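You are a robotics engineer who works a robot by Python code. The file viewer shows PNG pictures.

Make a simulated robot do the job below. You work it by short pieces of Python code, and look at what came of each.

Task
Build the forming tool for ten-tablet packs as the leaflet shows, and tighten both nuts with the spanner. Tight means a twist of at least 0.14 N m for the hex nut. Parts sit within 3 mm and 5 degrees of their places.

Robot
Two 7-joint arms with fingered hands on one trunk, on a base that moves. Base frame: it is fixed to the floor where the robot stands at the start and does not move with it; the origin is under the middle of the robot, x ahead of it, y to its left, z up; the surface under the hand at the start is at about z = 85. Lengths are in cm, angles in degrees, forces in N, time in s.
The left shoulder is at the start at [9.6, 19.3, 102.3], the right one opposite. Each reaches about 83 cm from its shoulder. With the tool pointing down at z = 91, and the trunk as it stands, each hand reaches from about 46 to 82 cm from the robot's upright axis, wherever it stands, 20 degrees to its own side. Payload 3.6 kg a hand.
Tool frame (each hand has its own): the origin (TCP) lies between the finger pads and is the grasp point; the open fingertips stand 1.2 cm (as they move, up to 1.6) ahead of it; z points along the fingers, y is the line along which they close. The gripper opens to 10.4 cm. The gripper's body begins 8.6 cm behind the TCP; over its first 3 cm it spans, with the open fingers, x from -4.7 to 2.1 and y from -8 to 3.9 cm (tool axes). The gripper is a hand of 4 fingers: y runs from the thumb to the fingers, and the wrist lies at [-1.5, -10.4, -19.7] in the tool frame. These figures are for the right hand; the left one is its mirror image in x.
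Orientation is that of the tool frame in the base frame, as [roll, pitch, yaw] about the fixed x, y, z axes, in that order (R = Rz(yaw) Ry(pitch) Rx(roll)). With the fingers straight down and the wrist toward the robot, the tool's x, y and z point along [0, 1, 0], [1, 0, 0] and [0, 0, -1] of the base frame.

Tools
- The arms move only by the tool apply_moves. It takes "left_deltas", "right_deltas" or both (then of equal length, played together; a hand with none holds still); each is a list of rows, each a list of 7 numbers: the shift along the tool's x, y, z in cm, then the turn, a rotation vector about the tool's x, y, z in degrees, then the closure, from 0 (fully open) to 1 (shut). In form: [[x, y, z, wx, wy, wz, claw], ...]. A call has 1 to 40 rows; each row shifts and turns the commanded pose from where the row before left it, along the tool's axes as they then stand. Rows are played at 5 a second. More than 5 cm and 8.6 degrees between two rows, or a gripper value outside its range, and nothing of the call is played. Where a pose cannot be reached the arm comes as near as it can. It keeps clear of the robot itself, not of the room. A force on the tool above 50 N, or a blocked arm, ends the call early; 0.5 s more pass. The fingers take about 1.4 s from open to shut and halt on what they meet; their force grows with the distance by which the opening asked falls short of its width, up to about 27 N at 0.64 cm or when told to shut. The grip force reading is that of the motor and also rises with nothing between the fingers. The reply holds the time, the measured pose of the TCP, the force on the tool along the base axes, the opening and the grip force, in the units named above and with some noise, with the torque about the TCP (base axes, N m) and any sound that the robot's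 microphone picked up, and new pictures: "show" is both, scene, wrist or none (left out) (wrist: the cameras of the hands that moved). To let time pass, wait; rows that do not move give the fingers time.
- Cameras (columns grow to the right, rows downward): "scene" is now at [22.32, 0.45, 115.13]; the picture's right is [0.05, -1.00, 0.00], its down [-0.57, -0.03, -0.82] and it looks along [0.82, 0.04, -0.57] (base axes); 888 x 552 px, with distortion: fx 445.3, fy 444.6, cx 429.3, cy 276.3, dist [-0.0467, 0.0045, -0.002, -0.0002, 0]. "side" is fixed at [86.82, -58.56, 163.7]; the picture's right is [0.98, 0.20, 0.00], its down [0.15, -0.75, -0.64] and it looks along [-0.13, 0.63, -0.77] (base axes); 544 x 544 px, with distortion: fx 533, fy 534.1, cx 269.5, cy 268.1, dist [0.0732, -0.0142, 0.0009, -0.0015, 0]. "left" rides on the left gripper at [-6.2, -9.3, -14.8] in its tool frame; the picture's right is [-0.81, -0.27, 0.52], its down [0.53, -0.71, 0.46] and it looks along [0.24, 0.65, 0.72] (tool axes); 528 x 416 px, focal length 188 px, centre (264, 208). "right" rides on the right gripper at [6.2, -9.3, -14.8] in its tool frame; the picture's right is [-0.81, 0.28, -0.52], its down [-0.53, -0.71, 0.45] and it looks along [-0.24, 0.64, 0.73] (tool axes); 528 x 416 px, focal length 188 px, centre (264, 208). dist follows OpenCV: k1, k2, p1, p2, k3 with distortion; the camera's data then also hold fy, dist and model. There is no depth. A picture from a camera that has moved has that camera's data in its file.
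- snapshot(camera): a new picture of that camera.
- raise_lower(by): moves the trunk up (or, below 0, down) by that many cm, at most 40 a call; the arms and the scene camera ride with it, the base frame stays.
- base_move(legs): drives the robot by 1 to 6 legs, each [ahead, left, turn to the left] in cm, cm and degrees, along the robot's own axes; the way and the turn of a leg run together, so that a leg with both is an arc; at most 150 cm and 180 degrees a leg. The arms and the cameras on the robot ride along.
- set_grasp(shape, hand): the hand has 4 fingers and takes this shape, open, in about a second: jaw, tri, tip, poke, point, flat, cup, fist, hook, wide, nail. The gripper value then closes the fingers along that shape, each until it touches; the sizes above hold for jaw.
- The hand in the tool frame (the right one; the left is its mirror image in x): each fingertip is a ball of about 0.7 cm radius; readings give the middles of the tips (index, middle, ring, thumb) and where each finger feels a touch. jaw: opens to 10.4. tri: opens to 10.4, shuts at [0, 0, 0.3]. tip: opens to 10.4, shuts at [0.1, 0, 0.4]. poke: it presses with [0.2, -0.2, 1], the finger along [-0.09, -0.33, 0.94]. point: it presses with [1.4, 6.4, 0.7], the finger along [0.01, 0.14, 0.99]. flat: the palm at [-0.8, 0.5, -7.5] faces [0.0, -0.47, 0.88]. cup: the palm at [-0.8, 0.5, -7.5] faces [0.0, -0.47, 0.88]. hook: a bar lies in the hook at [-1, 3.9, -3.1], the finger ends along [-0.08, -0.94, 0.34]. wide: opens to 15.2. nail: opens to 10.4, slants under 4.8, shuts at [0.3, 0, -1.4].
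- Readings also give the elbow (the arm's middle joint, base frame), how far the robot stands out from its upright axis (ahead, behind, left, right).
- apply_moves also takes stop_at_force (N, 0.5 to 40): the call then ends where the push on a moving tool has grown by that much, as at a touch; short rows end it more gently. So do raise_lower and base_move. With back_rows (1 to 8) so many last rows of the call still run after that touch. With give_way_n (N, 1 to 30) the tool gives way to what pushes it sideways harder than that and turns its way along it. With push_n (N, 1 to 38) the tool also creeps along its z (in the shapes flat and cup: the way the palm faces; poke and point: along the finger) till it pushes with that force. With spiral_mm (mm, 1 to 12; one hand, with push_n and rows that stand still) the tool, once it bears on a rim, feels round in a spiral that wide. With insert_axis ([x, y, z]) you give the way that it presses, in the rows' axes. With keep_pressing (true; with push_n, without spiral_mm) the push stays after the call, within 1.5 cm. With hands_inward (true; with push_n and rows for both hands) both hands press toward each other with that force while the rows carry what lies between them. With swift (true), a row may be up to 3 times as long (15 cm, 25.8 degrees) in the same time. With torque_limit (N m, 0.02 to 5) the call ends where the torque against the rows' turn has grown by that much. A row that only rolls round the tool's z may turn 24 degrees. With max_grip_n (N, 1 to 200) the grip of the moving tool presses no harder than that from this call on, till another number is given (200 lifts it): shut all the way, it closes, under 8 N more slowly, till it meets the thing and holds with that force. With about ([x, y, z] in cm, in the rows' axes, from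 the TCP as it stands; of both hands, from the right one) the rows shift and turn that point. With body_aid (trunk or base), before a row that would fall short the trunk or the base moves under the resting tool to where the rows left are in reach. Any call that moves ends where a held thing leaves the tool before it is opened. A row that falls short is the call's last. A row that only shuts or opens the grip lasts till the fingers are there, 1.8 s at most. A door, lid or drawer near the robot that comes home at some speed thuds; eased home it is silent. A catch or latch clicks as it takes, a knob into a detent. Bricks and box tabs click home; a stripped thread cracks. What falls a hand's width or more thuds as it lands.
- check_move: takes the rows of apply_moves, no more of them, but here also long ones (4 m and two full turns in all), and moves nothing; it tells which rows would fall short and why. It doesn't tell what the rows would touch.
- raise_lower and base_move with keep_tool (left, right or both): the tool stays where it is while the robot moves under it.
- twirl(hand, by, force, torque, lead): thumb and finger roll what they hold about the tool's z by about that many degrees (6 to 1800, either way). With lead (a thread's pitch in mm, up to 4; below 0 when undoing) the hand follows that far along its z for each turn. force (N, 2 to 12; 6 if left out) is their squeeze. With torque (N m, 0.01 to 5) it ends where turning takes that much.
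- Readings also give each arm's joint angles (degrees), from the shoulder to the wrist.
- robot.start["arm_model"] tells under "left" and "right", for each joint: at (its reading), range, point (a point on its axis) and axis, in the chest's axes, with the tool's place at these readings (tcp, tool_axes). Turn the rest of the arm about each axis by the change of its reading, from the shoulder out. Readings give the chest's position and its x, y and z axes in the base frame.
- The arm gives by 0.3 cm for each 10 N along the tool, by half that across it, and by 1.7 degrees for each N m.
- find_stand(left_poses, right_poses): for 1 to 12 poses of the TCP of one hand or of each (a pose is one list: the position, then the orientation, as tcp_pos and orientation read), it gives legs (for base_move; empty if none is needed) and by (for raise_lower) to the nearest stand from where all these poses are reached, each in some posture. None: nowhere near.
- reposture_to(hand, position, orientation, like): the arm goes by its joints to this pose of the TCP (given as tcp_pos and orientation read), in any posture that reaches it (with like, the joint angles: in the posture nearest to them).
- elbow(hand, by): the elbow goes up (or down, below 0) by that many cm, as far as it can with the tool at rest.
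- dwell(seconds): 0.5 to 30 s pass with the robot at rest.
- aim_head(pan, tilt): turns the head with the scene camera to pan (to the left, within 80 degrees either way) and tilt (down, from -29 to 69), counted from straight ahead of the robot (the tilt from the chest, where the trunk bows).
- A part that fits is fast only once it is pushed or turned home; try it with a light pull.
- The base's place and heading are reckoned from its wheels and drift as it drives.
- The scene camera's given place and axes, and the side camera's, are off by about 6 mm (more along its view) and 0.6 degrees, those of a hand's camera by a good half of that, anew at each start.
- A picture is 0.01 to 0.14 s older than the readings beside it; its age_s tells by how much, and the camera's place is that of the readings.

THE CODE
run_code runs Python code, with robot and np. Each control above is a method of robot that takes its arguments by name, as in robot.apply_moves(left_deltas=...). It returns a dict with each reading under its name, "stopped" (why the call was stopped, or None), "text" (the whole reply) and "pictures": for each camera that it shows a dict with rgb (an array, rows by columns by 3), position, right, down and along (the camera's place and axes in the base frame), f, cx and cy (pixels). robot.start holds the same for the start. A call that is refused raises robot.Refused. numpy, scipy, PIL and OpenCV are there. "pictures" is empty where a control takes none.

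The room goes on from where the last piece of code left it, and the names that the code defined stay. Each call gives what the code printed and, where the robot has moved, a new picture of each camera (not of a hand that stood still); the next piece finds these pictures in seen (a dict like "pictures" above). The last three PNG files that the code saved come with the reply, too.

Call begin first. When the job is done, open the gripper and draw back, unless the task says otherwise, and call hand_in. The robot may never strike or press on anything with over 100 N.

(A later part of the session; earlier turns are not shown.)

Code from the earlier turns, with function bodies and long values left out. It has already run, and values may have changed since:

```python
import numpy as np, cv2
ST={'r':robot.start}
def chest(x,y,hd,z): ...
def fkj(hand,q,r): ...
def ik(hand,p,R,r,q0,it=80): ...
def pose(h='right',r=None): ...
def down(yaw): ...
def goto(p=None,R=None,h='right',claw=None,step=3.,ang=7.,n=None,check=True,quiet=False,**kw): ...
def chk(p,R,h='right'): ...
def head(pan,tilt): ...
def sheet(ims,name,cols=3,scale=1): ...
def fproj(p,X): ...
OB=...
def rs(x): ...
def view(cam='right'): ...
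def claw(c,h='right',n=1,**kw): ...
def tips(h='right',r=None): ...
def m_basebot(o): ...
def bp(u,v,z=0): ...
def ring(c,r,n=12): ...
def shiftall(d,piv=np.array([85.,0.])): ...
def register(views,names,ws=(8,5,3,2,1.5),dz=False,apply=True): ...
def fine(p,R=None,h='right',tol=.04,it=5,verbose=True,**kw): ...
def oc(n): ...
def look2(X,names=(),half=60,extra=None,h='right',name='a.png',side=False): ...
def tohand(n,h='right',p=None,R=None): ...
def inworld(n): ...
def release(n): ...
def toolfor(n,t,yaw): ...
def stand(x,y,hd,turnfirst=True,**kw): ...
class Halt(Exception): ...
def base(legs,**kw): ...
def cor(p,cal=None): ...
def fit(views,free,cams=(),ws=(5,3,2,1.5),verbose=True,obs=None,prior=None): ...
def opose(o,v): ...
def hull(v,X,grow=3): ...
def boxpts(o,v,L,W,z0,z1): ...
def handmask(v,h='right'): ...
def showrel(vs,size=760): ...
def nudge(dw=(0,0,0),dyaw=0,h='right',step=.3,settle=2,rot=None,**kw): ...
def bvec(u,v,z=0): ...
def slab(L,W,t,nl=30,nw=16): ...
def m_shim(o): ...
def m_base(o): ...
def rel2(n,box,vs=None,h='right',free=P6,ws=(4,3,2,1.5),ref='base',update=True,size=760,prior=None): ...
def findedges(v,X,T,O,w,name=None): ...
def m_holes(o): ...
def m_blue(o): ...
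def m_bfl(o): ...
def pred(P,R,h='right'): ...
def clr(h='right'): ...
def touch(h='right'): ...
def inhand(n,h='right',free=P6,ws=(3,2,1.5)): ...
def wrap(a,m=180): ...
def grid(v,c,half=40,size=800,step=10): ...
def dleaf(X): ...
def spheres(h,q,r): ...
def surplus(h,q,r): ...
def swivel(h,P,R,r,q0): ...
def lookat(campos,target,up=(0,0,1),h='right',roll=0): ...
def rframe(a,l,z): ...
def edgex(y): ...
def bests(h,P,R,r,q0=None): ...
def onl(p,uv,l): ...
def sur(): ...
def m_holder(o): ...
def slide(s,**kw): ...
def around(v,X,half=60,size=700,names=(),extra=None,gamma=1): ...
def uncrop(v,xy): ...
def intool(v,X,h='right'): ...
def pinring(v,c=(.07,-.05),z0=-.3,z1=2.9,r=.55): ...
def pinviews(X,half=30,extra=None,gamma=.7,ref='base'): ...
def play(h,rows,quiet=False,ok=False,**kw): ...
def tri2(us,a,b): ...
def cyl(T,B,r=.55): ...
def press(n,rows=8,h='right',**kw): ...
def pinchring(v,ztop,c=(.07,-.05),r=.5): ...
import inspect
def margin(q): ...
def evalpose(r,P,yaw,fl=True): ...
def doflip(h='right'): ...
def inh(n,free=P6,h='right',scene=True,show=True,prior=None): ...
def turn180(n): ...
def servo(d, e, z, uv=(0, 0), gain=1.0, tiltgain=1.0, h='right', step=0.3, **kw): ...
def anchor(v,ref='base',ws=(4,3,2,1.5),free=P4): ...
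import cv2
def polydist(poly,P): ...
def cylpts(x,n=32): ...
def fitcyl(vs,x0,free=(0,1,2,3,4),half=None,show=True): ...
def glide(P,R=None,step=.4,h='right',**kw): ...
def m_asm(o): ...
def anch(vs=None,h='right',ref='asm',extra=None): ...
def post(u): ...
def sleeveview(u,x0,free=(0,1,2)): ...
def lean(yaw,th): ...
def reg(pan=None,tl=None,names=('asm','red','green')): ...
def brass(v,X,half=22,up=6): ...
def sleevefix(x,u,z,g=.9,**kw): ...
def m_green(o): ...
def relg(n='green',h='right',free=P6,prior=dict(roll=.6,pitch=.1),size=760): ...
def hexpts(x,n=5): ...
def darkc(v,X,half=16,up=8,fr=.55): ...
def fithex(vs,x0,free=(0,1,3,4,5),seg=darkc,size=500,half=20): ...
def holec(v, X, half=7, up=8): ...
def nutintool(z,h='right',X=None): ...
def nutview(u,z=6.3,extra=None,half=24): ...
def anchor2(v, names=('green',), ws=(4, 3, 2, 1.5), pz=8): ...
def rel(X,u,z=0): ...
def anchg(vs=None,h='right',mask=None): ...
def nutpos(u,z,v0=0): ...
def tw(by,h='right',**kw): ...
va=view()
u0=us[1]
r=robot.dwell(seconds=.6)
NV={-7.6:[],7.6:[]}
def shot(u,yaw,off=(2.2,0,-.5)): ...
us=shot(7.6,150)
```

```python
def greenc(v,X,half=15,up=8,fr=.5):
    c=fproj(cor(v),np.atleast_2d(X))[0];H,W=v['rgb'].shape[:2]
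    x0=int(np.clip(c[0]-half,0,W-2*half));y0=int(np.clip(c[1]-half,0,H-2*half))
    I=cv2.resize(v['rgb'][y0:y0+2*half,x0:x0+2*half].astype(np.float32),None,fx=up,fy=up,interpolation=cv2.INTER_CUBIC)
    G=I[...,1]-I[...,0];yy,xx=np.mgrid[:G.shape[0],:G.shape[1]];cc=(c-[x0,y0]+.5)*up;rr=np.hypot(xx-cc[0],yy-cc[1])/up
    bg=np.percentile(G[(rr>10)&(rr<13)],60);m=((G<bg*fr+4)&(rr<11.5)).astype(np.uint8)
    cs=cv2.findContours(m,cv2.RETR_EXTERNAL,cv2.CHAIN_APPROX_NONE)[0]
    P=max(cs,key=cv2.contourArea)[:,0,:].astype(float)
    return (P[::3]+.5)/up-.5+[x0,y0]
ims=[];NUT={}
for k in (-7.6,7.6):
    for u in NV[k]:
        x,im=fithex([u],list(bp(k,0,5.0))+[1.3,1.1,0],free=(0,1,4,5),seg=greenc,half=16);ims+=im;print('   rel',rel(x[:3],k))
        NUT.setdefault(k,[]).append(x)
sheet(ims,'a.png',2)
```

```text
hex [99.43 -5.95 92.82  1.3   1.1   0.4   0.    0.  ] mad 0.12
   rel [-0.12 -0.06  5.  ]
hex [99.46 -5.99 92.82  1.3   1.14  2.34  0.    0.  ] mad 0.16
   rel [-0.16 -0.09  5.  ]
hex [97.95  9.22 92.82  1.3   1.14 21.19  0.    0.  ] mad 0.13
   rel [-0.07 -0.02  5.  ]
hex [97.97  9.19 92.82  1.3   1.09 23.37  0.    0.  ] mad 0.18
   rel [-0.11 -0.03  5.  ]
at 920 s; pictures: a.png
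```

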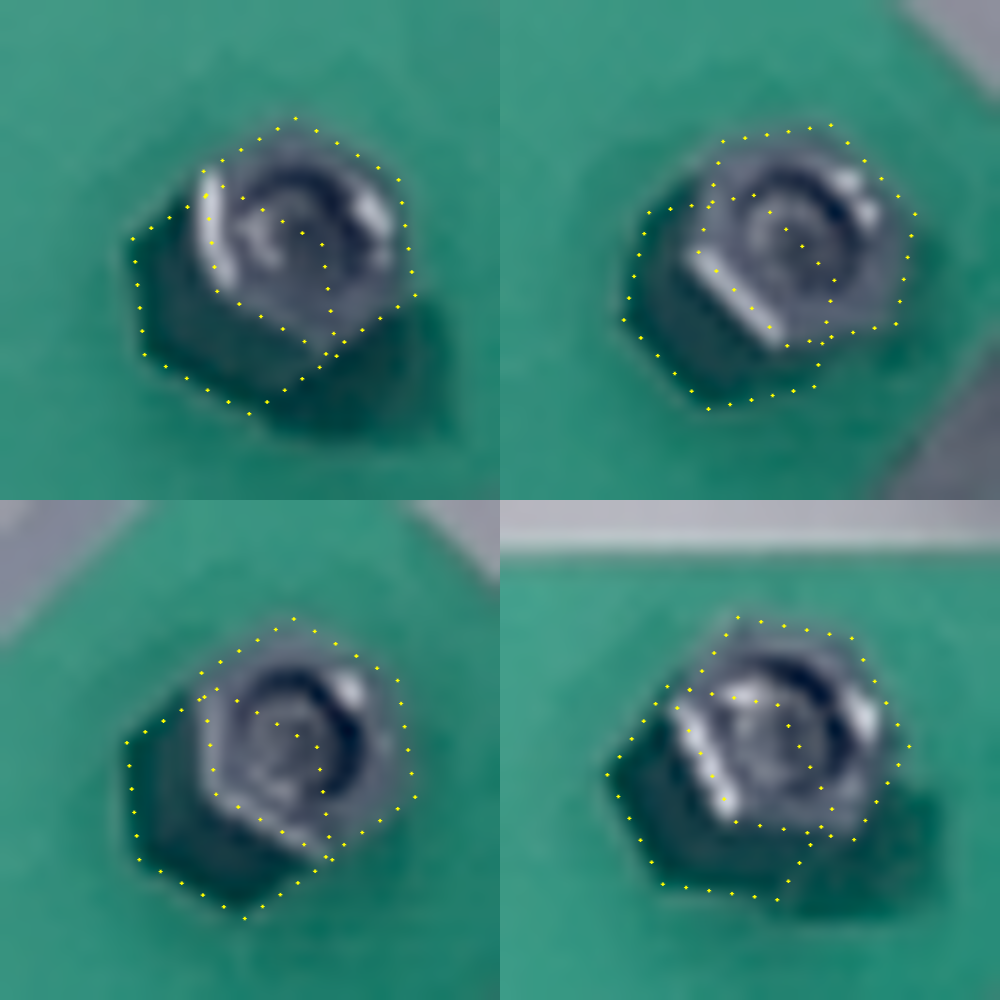

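```python
for n in ('plate','green'): OB[n]['z']=OB['base']['z']+5.0
for k in (-7.6,7.6):
    NUT[k]=[]
    for u in NV[k]:
        u2=anchg([dict(u)])[0]
        x,im=fithex([u2],list(bp(k,0,5.0))+[1.3,1.1,0],free=(0,1,4,5),seg=greenc,half=16);print('   rel',rel(x[:3],k));NUT[k].append(x)
goto([92,2,99],155,step=2.5)
head(-50,44)
goto([84,-18,94],165,step=2.5)
r=robot.elbow(hand='right',by=4);ST['r']=r
glide([82.5,-29,88.5],175,step=1.5);sur();sv=[view(),view('scene')]
glide([67.5,-30,88.5],175,step=1.5);sur();sv+=[view(),view('scene')]
sheet([around(sv[0],np.array([78.5,-29,85.4]),45,760,gamma=.8),around(sv[2],np.array([65,-30.5,85.4]),45,760,gamma=.8)],'a.png',2)
```

```text
anchor right (array([-0.02, -0.04, -0.06, -0.08]), [85, 16], 0.18)
hex [99.49 -5.89 92.82  1.3   1.11 59.27  0.    0.  ] mad 0.16
   rel [-0.06 -0.13  5.  ]
  anchor right (array([-0.01, -0.04, -0.11,  0.01]), [86, 22], 0.25)
hex [99.53 -5.95 92.82  1.3   1.15  2.89  0.    0.  ] mad 0.16
   rel [-0.12 -0.16  5.  ]
  anchor right (array([-0.02,  0.01, -0.07,  0.07]), [64, 21], 0.18)
hex [98.02  9.21 92.82  1.3   1.16 20.75  0.    0.  ] mad 0.15
   rel [-0.08 -0.08  5.  ]
  anchor right (array([-0.05, -0.07, -0.01, -0.14]), [55, 17], 0.13)
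hex [98.    9.26 92.82  1.3   1.09 23.4   0.    0.  ] mad 0.17
   rel [-0.04 -0.07  5.  ]
right t 921.1 pos [92.0, 2.02, 99.07] ori [180.0, 0.2, 154.6] F [0.5, 0.7, -1.0] T [-0.02, 0.01, 0.01] open 2.69 grip 0.0
right t 924.5 pos [84.09, -18.03, 93.95] ori [179.7, -0.1, 165.1] F [1.2, 0.1, 0.6] T [-0.02, -0.01, 0.02] open 2.69 grip 0.0
right t 928.1 pos [82.46, -29.09, 88.59] ori [-179.7, 0.4, 175.2] F [-0.3, -0.7, -0.2] T [-0.01, 0.05, 0.0] open 2.69 grip 0.1
q [57.7, 103.3, -50.4, 85.1, 144.6, -64.6, -92.5] elbow [55.82, -41.04, 118.23] surplus [29.82 86.99 25.11  7.87] chest [33.27, 3.83, 113.9]
right t 930.7 pos [67.69, -29.97, 88.44] ori [-179.9, -0.3, 175.2] F [-0.6, 0.3, -0.2] T [0.02, -0.01, 0.01] open 2.69 grip 0.1
q [80.5, 126.0, -83.4, 113.8, 147.0, -54.9, -100.2] elbow [43.82, -42.35, 123.21] surplus [31.66 87.06 39.78  7.71] chest [33.38, 3.8, 113.92]
at 931 s; pictures: scene, right, side, a.png
```

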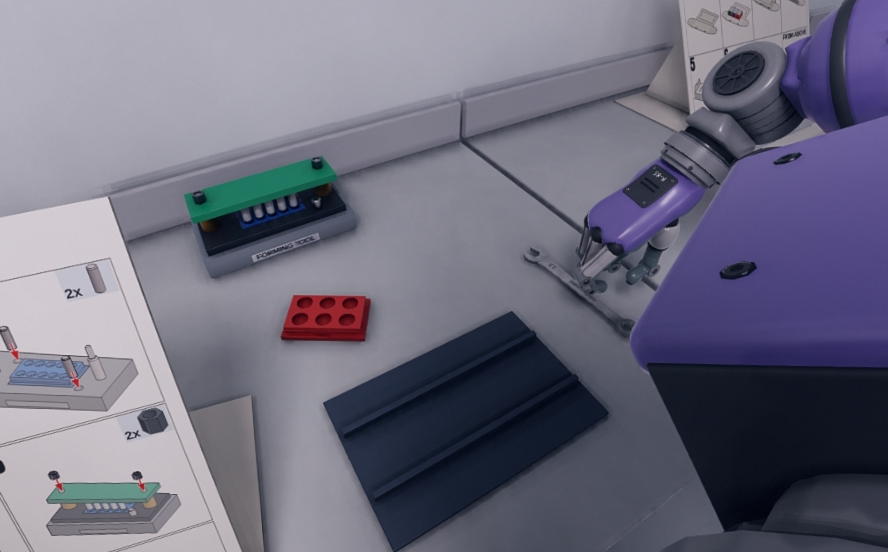

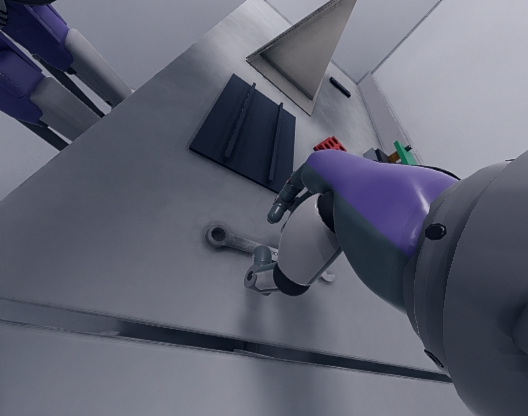

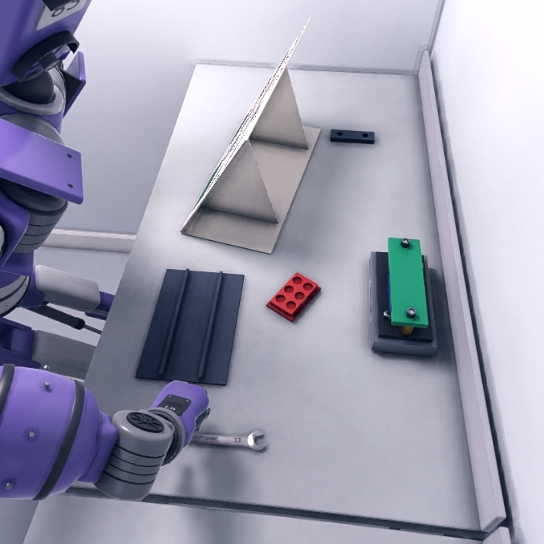

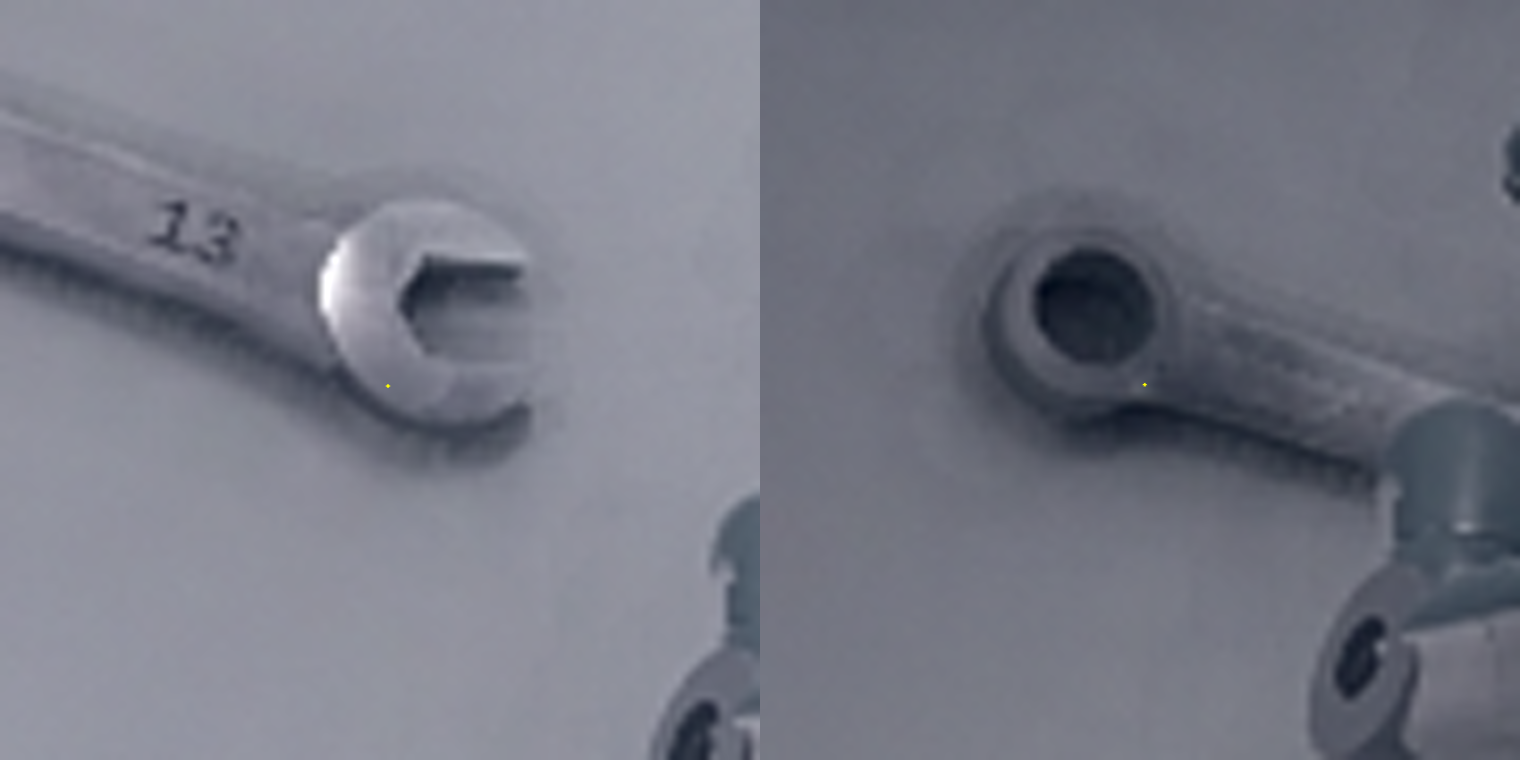

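```python
from PIL import Image,ImageDraw
def ortho(v,c,z,yaw=0,L=6,W=4,s=120,gamma=.8,gridstep=1.,pts=None):
    # top view: picture right = direction yaw, picture up = to the left of it
    a=np.radians(yaw);ex=np.array([np.cos(a),np.sin(a)]);ey=np.array([-np.sin(a),np.cos(a)])
    w,h=int(L*s),int(W*s);X,Y=np.meshgrid((np.arange(w)-w/2)/s,-(np.arange(h)-h/2)/s)
    P=np.array(c[:2])+X[...,None]*ex+Y[...,None]*ey;P=np.dstack([P,np.full(X.shape,z)]).reshape(-1,3)
    q=fproj(cor(v),P).reshape(h,w,2).astype(np.float32)
    I=cv2.remap(v['rgb'],q[...,0],q[...,1],cv2.INTER_CUBIC).astype(float);lo,hi=np.percentile(I,(.3,99.7));I=np.clip((I-lo*.8)/(hi-lo*.8),0,1)**gamma*255
    im=Image.fromarray(I.astype(np.uint8));d=ImageDraw.Draw(im)
    if gridstep:
        for gx in np.arange(-int(L/2/gridstep),int(L/2/gridstep)+1)*gridstep:
            for gy in np.arange(-int(W/2/gridstep),int(W/2/gridstep)+1)*gridstep:
                x,y=w/2+gx*s,h/2-gy*s;d.line([x-3,y,x+3,y],fill=(255,0,0));d.line([x,y-3,x,y+3],fill=(255,0,0))
    if pts is not None:
        for p in pts:
            x,y=w/2+((p[:2]-c[:2])@ex)*s,h/2-((p[:2]-c[:2])@ey)*s;d.ellipse([x-1.5,y-1.5,x+1.5,y+1.5],fill=(255,255,0))
    return im
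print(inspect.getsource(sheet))
co=np.array([78.8,-28.0]);cr=np.array([64.2,-29.4])
ims=[ortho(sv[0],co,85.6),ortho(sv[2],cr,85.6),ortho(sv[3],co,85.6),ortho(va,co,85.6)]
sheet(ims,'a.png',2)
ortho(va,np.array([72,-28.7]),85.55,L=21,W=5,s=72).save('b.png')
```

```text
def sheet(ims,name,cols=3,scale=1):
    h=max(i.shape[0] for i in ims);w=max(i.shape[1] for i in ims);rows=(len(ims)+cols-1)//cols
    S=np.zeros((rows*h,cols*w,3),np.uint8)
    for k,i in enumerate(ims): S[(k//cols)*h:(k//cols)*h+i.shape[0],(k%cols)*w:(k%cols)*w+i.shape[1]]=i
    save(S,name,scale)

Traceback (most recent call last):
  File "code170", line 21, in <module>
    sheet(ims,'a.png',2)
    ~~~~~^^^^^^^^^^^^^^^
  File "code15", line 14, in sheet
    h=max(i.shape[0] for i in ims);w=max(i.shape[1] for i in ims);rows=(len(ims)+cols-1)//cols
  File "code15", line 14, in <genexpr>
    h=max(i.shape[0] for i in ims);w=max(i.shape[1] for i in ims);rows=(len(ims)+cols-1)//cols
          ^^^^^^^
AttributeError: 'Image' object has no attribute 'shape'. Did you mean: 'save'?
at 931 s; pictures: none, as the robot has not moved
```

```python
_o=ortho
ortho=lambda *a,**k: np.array(_o(*a,**k))
sheet([np.array(i) for i in ims],'a.png',2)
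sheet([ortho(w,np.array([72,-28.7]),85.55,L=21,W=5,s=72) for w in (sv[0],sv[2],va,sv[1])],'b.png',1)
```

```text
at 931 s; pictures: a.png, b.png
```

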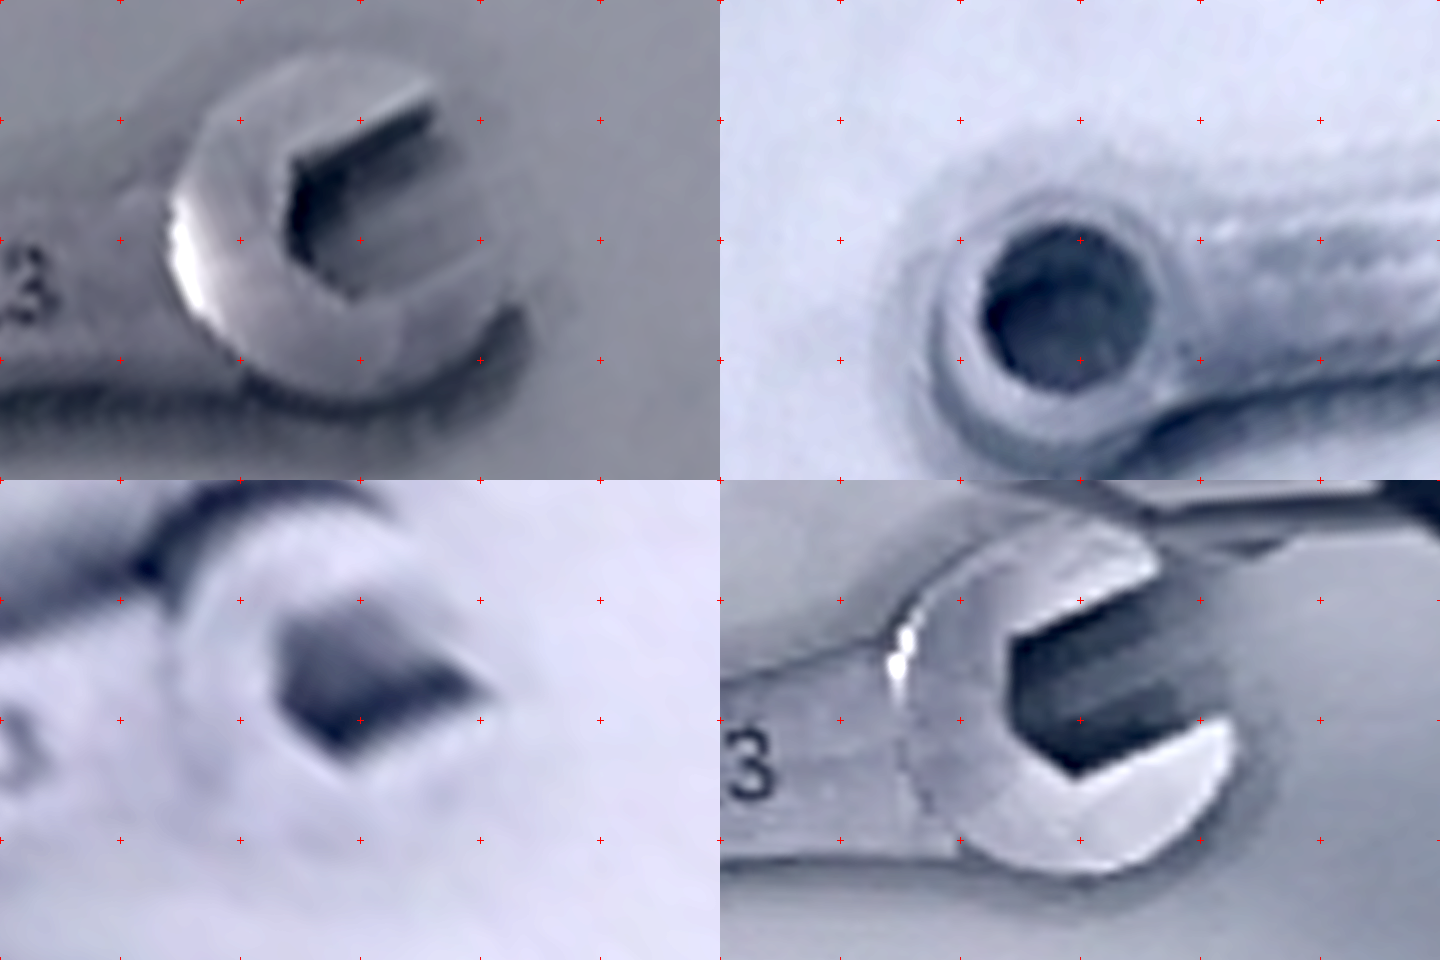

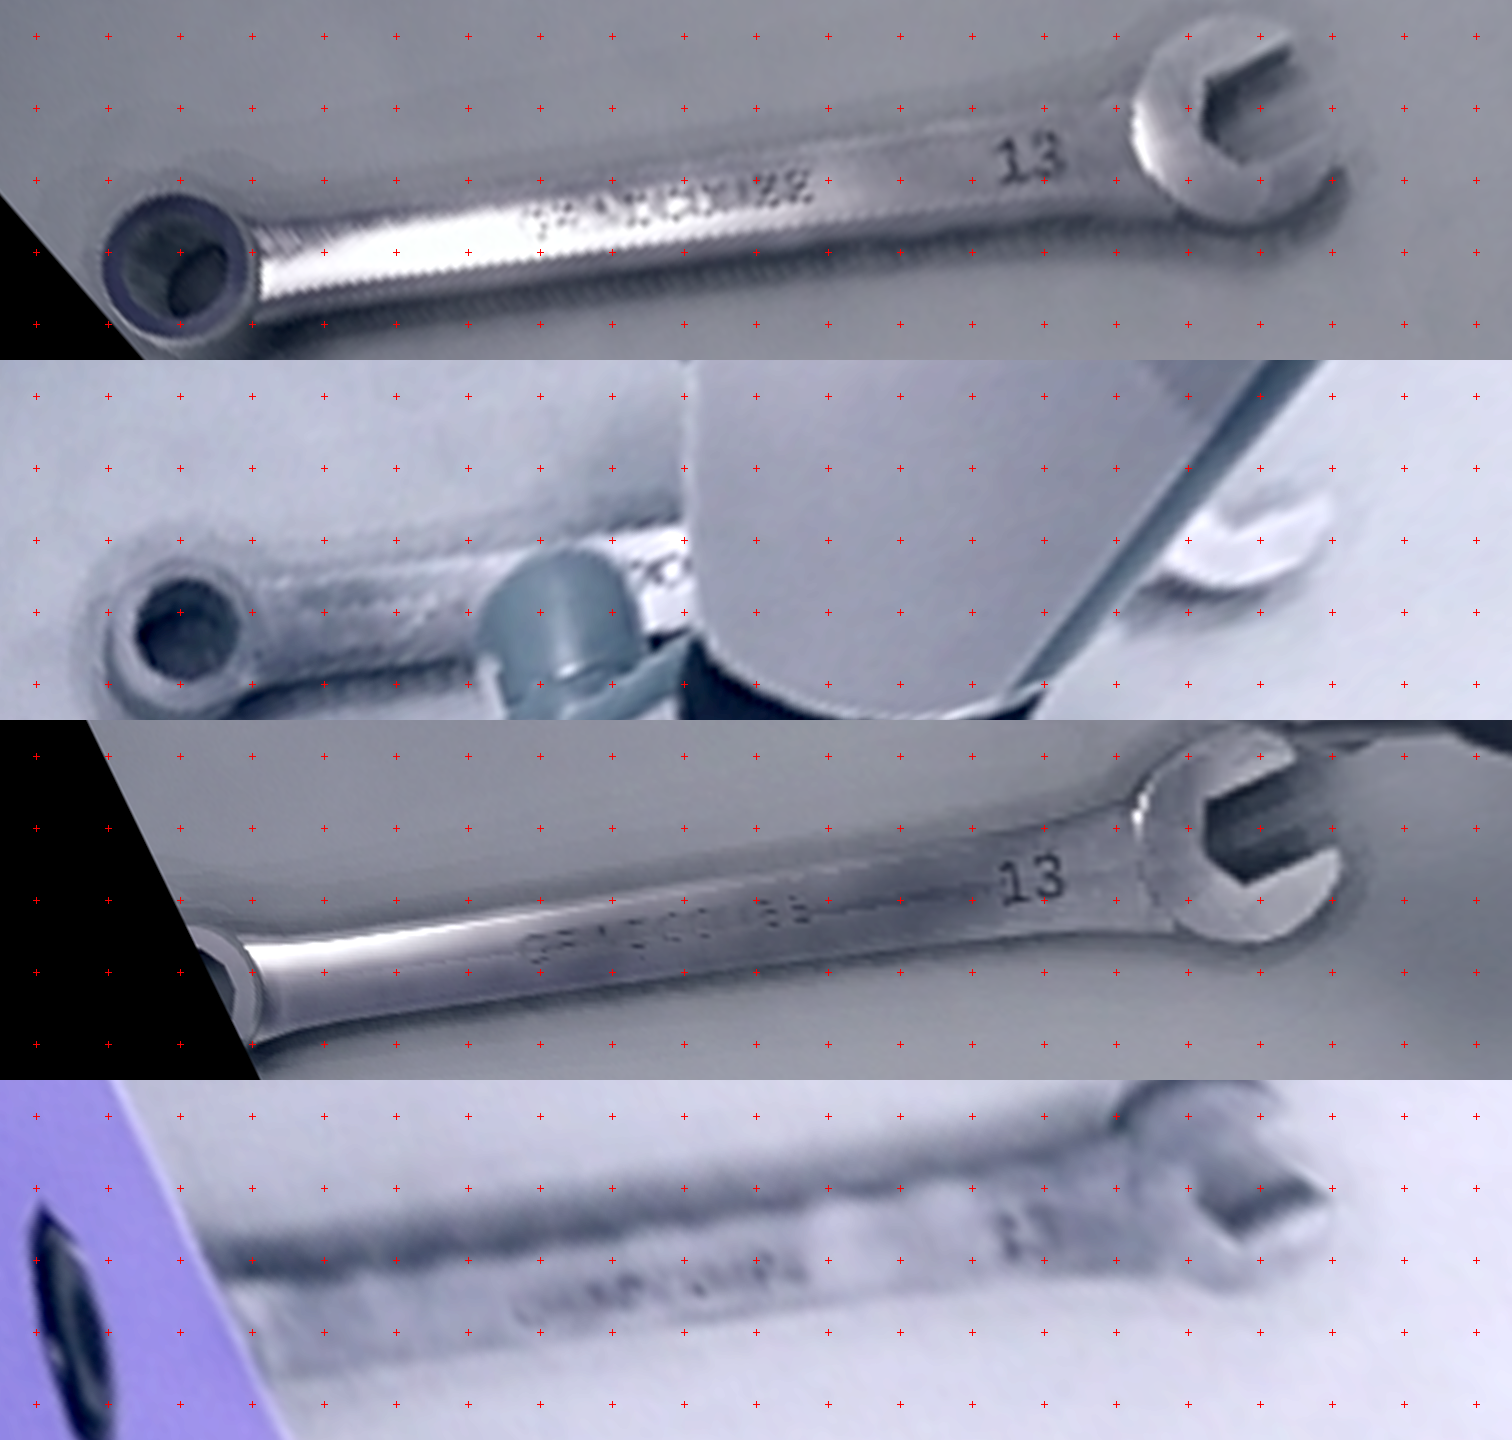

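```python
JC=np.array([78.84,-27.77]);SH=8.6;LG=7.1
GP=JC-LG*np.array([np.cos(np.radians(SH)),np.sin(np.radians(SH))]);print(GP)
NR=np.array([99.48,-5.93]);NL=np.array([98.0,9.23])
def hp(N,yaw,z=92.6): return np.r_[N-(LG+.3)*np.array([np.cos(np.radians(yaw)),np.sin(np.radians(yaw))]),z]
def camclear(q,r):
    t,TA,out,J=fkj('right',q,r);c=t+TA@[6.2,-9.3,-14.8];a,b=out[3],out[5];s=np.clip((c-a)@(b-a)/((b-a)@(b-a)),0,1);return np.linalg.norm(c-(a+s*(b-a)))
print(camclear(np.array([102.9,39.3,-32.5,36.4,81.1,-96.9,-77.5]),ST['r']))
for S in [(27.6,1.4,25.6,114),(27.6,1.4,25.6,122),(27.6,1.4,10,118),(27,4,6,120),(20,4,6,118)]:
    r=chest(*S);print(S)
    for P,yw in [(np.r_[GP,84.3],8.6),(np.r_[GP,90],8.6),(hp(NR,76),76),(hp(NR,20),20),(hp(NL,97),97),(hp(NL,37),37),(hp(NL,5),5)]:
        q,e,o=ik('right',np.array(P,float),down(yw),r,np.array([115,70,-95,105,55,-85,150.-yw]));print('   ',np.round(P,1),yw,round(e,2),q.round(),round(margin(q)),surplus('right',q,r).round(1),round(camclear(q,r),1))
```

```text
[ 71.82 -28.83]
3.954214122400354
(27.6, 1.4, 25.6, 114)
    [ 71.8 -28.8  84.3] 8.6 0 [ 111.  100. -102.  135.   54. -104.  145.] 9 [23.4 87.1 32.   3.6] 9.2
    [ 71.8 -28.8  90. ] 8.6 0 [ 119.  102.  -96.  138.   61. -114.  139.] 1 [23.  87.1 32.   9.3] 9.2
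    [ 97.7 -13.1  92.6] 76 0 [119.  70. -90.  96.  55. -75.  70.] 40 [21.9 80.7  9.2 11.9] 9.2
    [92.5 -8.5 92.6] 20 0 [ 123.   51.  -94.   89.   63. -112.  128.] 3 [13.8 72.8 11.4 11.9] 9.2
    [98.9  1.9 92.6] 97 0 [118.  53. -87.  87.  57. -69.  58.] 46 [15.4 68.9  6.  11.9] 9.2
    [92.1  4.8 92.6] 37 0 [ 121.   34.  -93.   83.   60. -110.  122.] 5 [ 6.  60.1 13.8 11.9] 9.2
    [90.6  8.6 92.6] 5 0 [ 126.   18. -102.   57.   80. -115.  146.] 0 [ 5.3 54.9  9.1 11.9] 9.2
(27.6, 1.4, 25.6, 122)
    [ 71.8 -28.8  84.3] 8.6 0 [  99.   89. -112.  125.   48.  -93.  154.] 18 [23.4 87.3 32.   3.6] 9.2
    [ 71.8 -28.8  90. ] 8.6 0 [ 106.   95. -108.  131.   53. -101.  147.] 13 [23.  87.5 32.   9.3] 9.2
    [ 97.7 -13.1  92.6] 76 0 [107.  66. -97.  89.  50. -64.  76.] 50 [21.9 80.7  9.2 11.9] 9.2
    [92.5 -8.5 92.6] 20 0 [ 110.   47. -100.   81.   61. -101.  131.] 14 [13.4 72.8 11.4 11.9] 9.2
    [98.9  1.9 92.6] 97 0 [106.  48. -93.  79.  54. -58.  62.] 54 [15.  68.9  6.  11.9] 9.2
    [92.1  4.8 92.6] 37 0 [109.  30. -98.  74.  58. -99. 124.] 16 [ 5.6 60.1 13.8 11.9] 9.2
    [90.6  8.6 92.6] 5 0 [ 108.   12.  -99.   44.   70. -109.  141.] 6 [ 4.2 54.9  9.1 11.9] 9.2
(27.6, 1.4, 10, 118)
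    [ 71.8 -28.8  84.3] 8.6 0 [ 107.   70. -105.  122.   54. -103.  148.] 12 [23.4 89.6 32.   3.6] 9.2
    [ 71.8 -28.8  90. ] 8.6 0 [ 114.   73. -101.  126.   59. -110.  144.] 5 [23.  89.8 32.   9.3] 9.2
    [ 97.7 -13.1  92.6] 76 0 [113.  42. -92.  78.  54. -68.  69.] 47 [22.  80.7  9.2 11.9] 9.2
    [92.5 -8.5 92.6] 20 0 [ 116.   23.  -97.   67.   61. -103.  123.] 12 [12.5 72.8 11.4 11.9] 9.2
    [98.9  1.9 92.6] 97 0 [111.  24. -89.  65.  57. -61.  52.] 47 [14.  68.9  6.1 11.9] 9.2
    [92.1  4.8 92.6] 37 0 [115.   6. -96.  58.  58. -99. 114.] 16 [ 4.1 60.1 13.9 11.9] 9.2
    [90.6  8.6 92.6] 5 1.54 [ 113.  -23. -102.    2.   67. -103.  118.] 0 [-2.1 56.6 10.3 12.3] 9.2
(27, 4, 6, 120)
    [ 71.8 -28.8  84.3] 8.6 0 [ 105.   66. -107.  115.   51.  -98.  144.] 17 [23.4 87.5 32.   3.6] 9.2
    [ 71.8 -28.8  90. ] 8.6 0 [ 111.   69. -103.  120.   56. -104.  140.] 11 [23.  87.6 32.   9.3] 9.2
    [ 97.7 -13.1  92.6] 76 0 [110.  37. -93.  70.  55. -62.  64.] 53 [21.4 80.7  9.2 11.9] 9.2
    [92.5 -8.5 92.6] 20 0 [113.  18. -99.  59.  60. -98. 118.] 17 [11.5 72.8 11.5 11.9] 9.2
    [98.9  1.9 92.6] 97 0 [108.  19. -89.  56.  60. -56.  45.] 42 [13.  68.9  6.  11.9] 9.2
    [92.1  4.8 92.6] 37 0 [111.   2. -97.  51.  57. -94. 110.] 21 [ 3.2 60.2 13.9 11.9] 9.2
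    [90.6  8.6 92.6] 5 2.6 [ 109.  -23. -102.    2.   66.  -99.  117.] 0 [-1.8 58.2 10.6 12.4] 9.2
(20, 4, 6, 118)
    [ 71.8 -28.8  84.3] 8.6 0 [ 109.   59. -103.  101.   55.  -97.  135.] 18 [23.4 86.4 32.   3.6] 9.2
    [ 71.8 -28.8  90. ] 8.6 0 [ 115.   61. -100.  105.   58. -103.  131.] 12 [23.  86.5 32.   9.3] 9.2
    [ 97.7 -13.1  92.6] 76 0 [112.  21. -89.  36.  63. -57.  43.] 34 [18.7 80.7  9.2 11.9] 9.2
    [92.5 -8.5 92.6] 20 0.58 [113.  -3. -98.  11.  59. -85.  94.] 9 [ 6.4 72.8 12.2 11.9] 9.2
    [98.9  1.9 92.6] 97 1.87 [112.  -6. -93.   2.  87. -47.   9.] 0 [ 6.5 68.8  7.8 11.2] 9.2
    [92.1  4.8 92.6] 37 1.79 [113. -18. -98.   4.  59. -79.  85.] 2 [-3.2 60.8 15.7 12. ] 9.2
    [90.6  8.6 92.6] 5 6.43 [ 114.  -22. -100.    3.   64.  -96.  114.] 1 [-3.7 58.2 16.2 13. ] 9.2
at 931 s; pictures: none, as the robot has not moved
```

```python
goto([76,-27,94],170,step=2.5)
goto([88,-18,97],140,step=2.5);sur()
goto([86,-20,96],75,step=2.5);sur()
r=robot.raise_lower(by=8);ST['r']=r;print(r['stopped'],r['chest position'],r['right_tcp_pos'],r['left_tcp_pos'])
goto([80,-25,92],45,step=2.5);sur()
R=down(SH);G=np.r_[GP,0]-R[:,0]*.28
pred(G+[0,0,87],R)
c=chk(G+[0,0,87],R)
```

```text
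right t 932.3 pos [75.7, -27.1, 94.05] ori [179.9, -0.1, 169.5] F [0.3, 0.1, 0.2] T [-0.02, -0.03, 0.02] open 2.69 grip 0.0
right t 934.2 pos [88.05, -17.82, 97.04] ori [-180.0, 0.2, 140.1] F [0.2, -0.1, 0.0] T [0.02, 0.01, -0.02] open 2.69 grip 0.1
q [41.3, 107.5, -19.0, 102.8, 120.6, -43.9, -25.6] elbow [57.13, -39.57, 121.9] surplus [28.06 86.74 18.01 16.28] chest [33.39, 3.81, 113.87]
right t 936.7 pos [86.15, -20.15, 95.96] ori [179.8, -0.4, 75.3] F [-0.2, 0.0, 0.1] T [-0.01, 0.0, 0.01] open 2.69 grip 0.1
q [27.8, 132.1, -20.3, 124.6, 67.7, -40.5, 94.9] elbow [56.64, -32.7, 133.05] surplus [19.7  85.39 21.34 15.35] chest [33.36, 3.81, 113.93]
None [31.57, 2.96, 122.1] [86.21, -20.2, 103.83] [58.38, 26.16, 184.94]
right t 939.8 pos [79.84, -24.84, 92.14] ori [-179.7, 0.0, 44.5] F [-0.3, -0.2, -0.4] T [-0.01, 0.0, 0.02] open 2.69 grip 0.1
q [23.7, 97.4, -24.5, 127.6, 45.4, -81.2, 119.2] elbow [57.24, -40.68, 124.21] surplus [21.92 87.51 28.99 11.35] chest [31.52, 2.92, 122.09]
pred [ 71.5 -28.9  87. ] 0 [ 21.  93. -31. 129.  52. -94. 154.] elbow [ 57. -41. 122.] [37.2 28.2 28.2 31.8]
every row is in reach
right fingertips at the last pose, as now bent (base frame): [[72.2, -30.8, 88.4], [70.7, -28.7, 91.7], [69.0, -28.6, 92.5], [71.5, -26.7, 88.5]]
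at 940 s; pictures: scene, right, left, side
```

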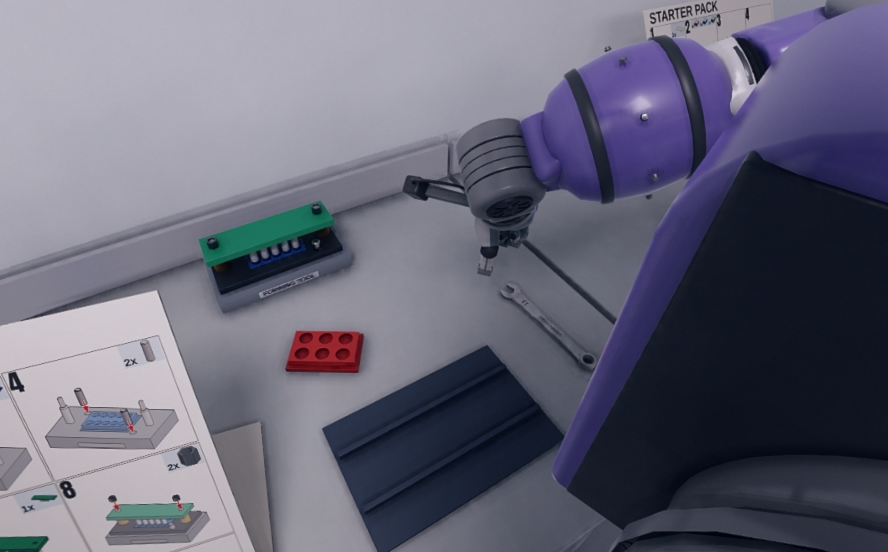

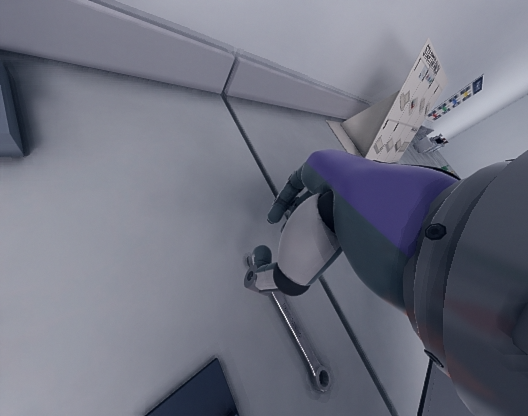

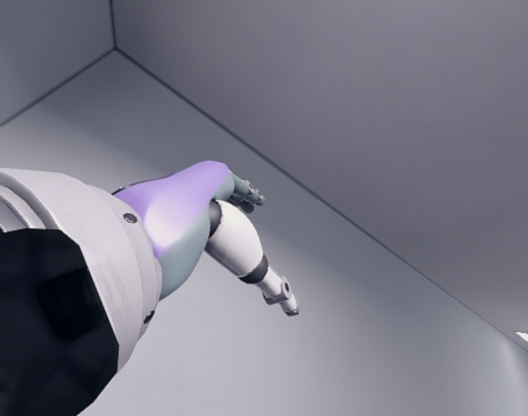

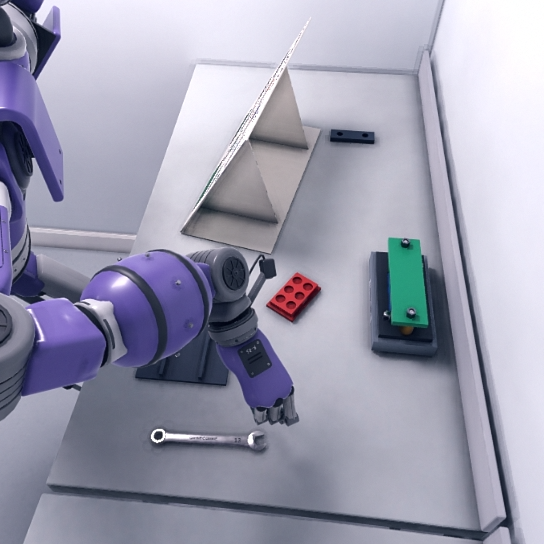

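```python
goto(G+[0,0,88],R,step=2,claw=.75)
glide(G+[0,0,85.6],R,step=.5,stop_at_force=3);sur();touch()
def spanpts(jc,sh,z):
    # outline points of the spanner: jaw throat, jaw sides, ring, shank
    a=np.radians(sh);e=np.array([np.cos(a),np.sin(a)]);n=np.array([-e[1],e[0]]);b=np.radians(sh+15);je=np.array([np.cos(b),np.sin(b)]);jn=np.array([-je[1],je[0]])
    K=[jc+je*.95+jn*.655,jc-je*.378+jn*.655,jc-je*.756,jc-je*.378-jn*.655,jc+je*.95-jn*.655]
    P=[K[i]+(K[i+1]-K[i])*s for i in range(4) for s in np.linspace(0,1,5)]
    P+=[jc-e*t+n*s*.68 for t in np.arange(3,13,.5) for s in (1,-1)]+[jc-e*14.9+.72*np.array([np.cos(t),np.sin(t)]) for t in np.arange(12)*np.pi/6]
    return np.c_[np.array(P),np.full(len(P),z)]
v=view();p,Rm=pose()
ex=np.vstack([spanpts(JC,SH,85.55),[p+Rm@[.28,y,0] for y in np.linspace(-1.3,1.3,7)]])
sheet([ortho(v,GP,85.55,yaw=SH,L=20,W=6,s=72,pts=ex),ortho(view('scene'),GP,85.55,yaw=SH,L=20,W=6,s=72,pts=ex)],'a.png',1)
```

```text
right t 941.4 pos [71.47, -28.85, 87.98] ori [179.9, -0.3, 8.9] F [0.1, -0.3, 0.1] T [-0.02, -0.01, 0.01] open 2.69 grip 0.0
right t 943.0 pos [71.5, -28.94, 85.62] ori [-179.7, 0.3, 8.5] F [0.1, -0.4, -0.2] T [-0.02, -0.03, 0.0] open 2.69 grip 0.0
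q [20.5, 91.3, -32.5, 127.3, 49.8, -94.0, 153.6] elbow [57.24, -40.96, 120.23] surplus [23.35 87.43 32.1   4.95] chest [31.6, 3.05, 122.11]
tips [[0.37, 1.97, -1.44], [-0.74, -0.26, -4.77], [-2.44, -0.64, -5.61], [0.31, -2.11, -1.53]] touch None F [0.38, -0.22, -0.35] T [-0.02, -0.03, 0.0] grip 0.0 open 2.69
at 943 s; pictures: scene, right, side, a.png
```

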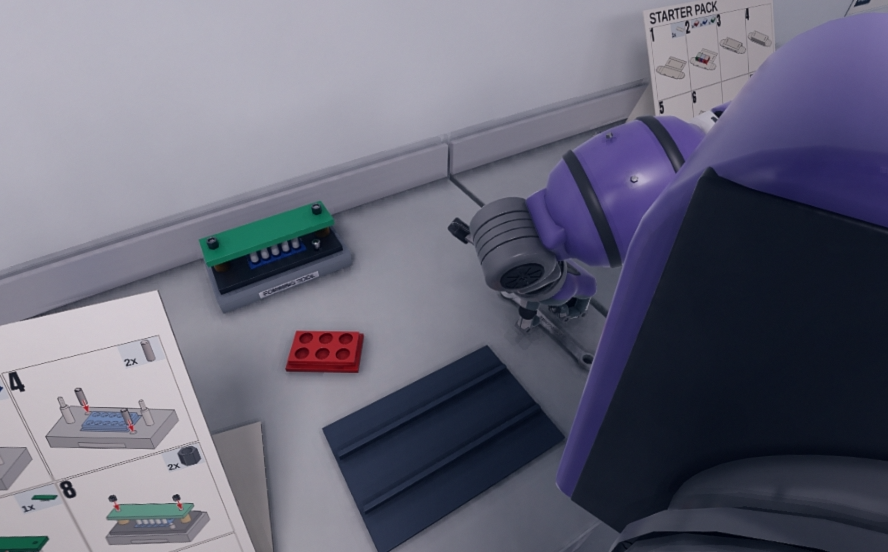

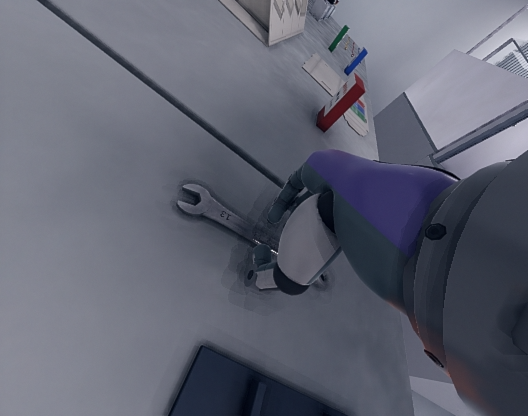

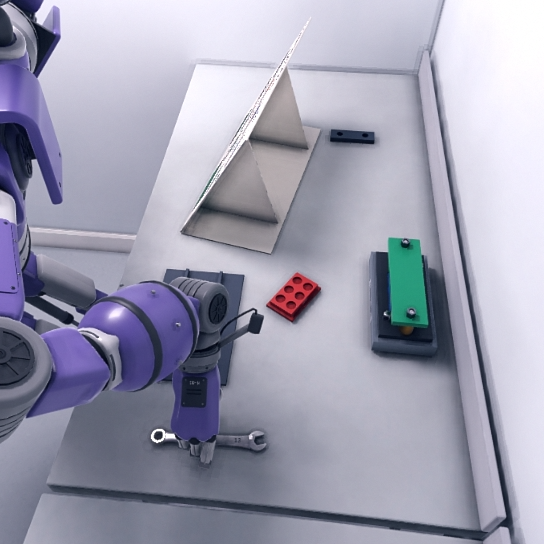

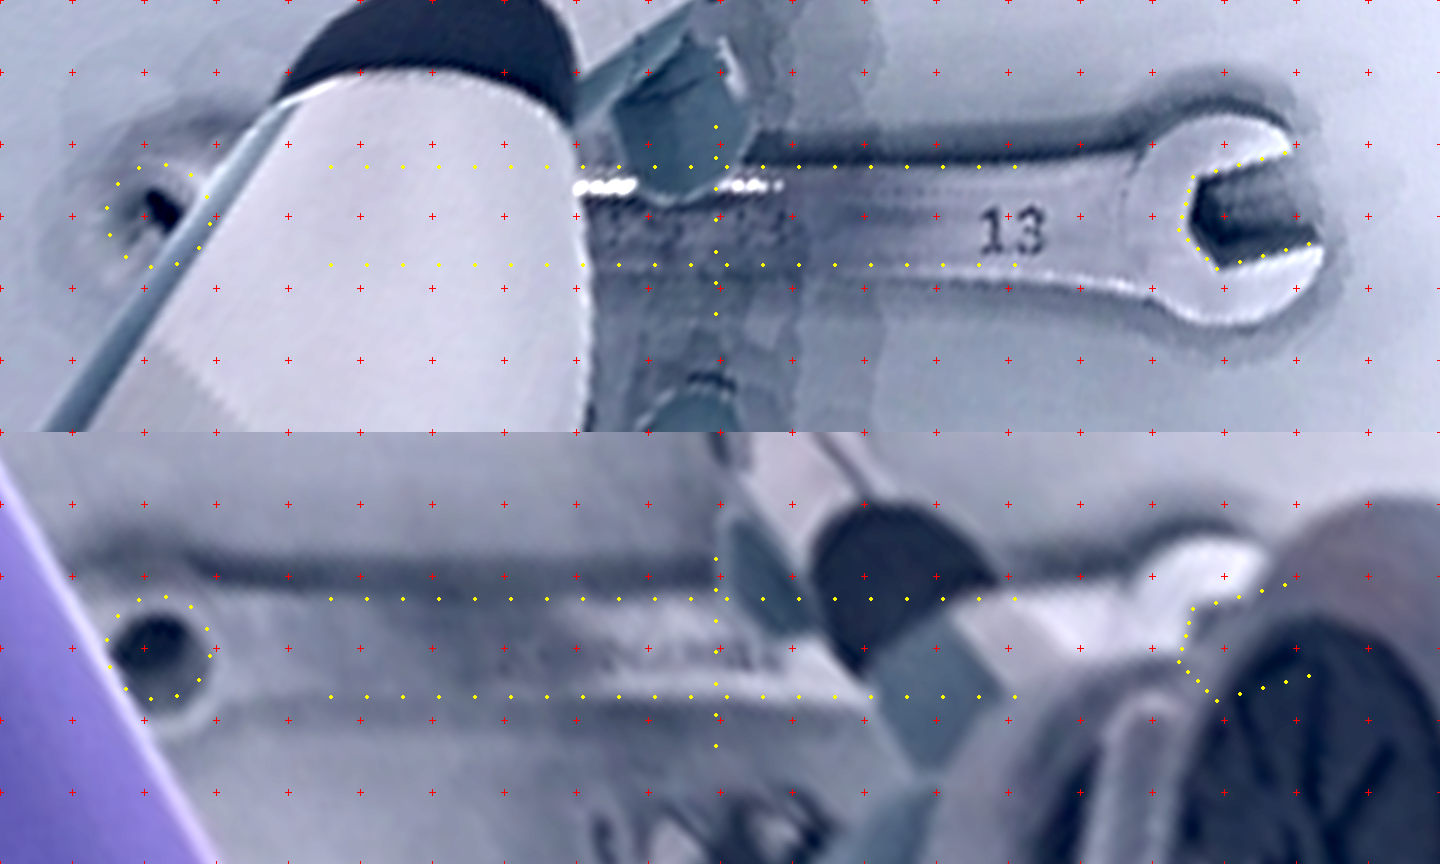

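```python
r=nudge([0,0,-1.6],step=.15,stop_at_force=2,ok=True)
r=press(3,rows=5)
play('right',[[0,0,0,0,0,0,1.]]*4,max_grip_n=10,push_n=3,ok=True);touch()
nudge([0,0,1.0],step=.4);touch()
v=view();w=view('scene');p,Rm=pose()
sheet([around(v,p+Rm@[3,0,-.8],75,760,gamma=.7),around(w,p+Rm@[0,0,-.8],70,760,gamma=.7)],'a.png',2)
```

```text
STOPPED: stopped in row 11 (right hand): the force on the tool changed by as much as was asked; the commanded pose now lies on the row's line, as far along as the tool got
right t 945.8 pos [71.53, -28.91, 84.25] ori [-179.8, 0.3, 8.5] F [0.5, 0.0, 1.5] T [-0.03, -0.02, -0.01] open 2.59 grip 0.1
right t 946.9 pos [71.53, -28.91, 84.23] ori [-179.8, 0.2, 8.5] F [0.0, -0.7, 1.9] T [-0.03, -0.01, -0.02] open 2.59 grip 0.0
tips [[0.2, 1.97, -1.46], [-0.74, -0.26, -4.77], [-2.44, -0.64, -5.61], [0.13, -2.07, -1.5]] touch [[0.58, 1.53, -0.7], None, None, None] F [0.43, -0.16, 2.21] T [-0.03, -0.01, -0.02] grip 0.0 open 2.59
right t 948.6 pos [71.5, -28.93, 84.21] ori [-180.0, 0.2, 8.5] F [-0.4, -0.2, 3.7] T [0.03, -0.02, 0.0] open 0.95 grip 4.6
tips [[0.39, 1.1, -1.37], [-0.8, -0.39, -5.21], [-2.5, -0.67, -5.96], [0.23, -1.33, -1.62]] touch [[0.44, 0.6, -1.15], None, None, [0.22, -0.71, -1.2]] F [0.29, -0.79, 2.87] T [0.03, -0.02, 0.0] grip 4.6 open 0.95
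right t 950.0 pos [71.59, -28.89, 85.2] ori [-180.0, 0.2, 8.5] F [0.9, -0.2, -0.7] T [0.01, -0.01, 0.0] open 0.5 grip 9.7
tips [[0.43, 0.84, -1.34], [-0.83, -0.34, -5.73], [-2.55, -0.4, -6.53], [0.3, -1.28, -1.36]] touch [[0.4, 0.33, -1.23], None, None, [0.4, -0.93, -0.72]] F [-0.09, -0.32, -0.41] T [0.01, -0.01, 0.0] grip 9.7 open 0.5
at 950 s; pictures: scene, right, side, a.png
```

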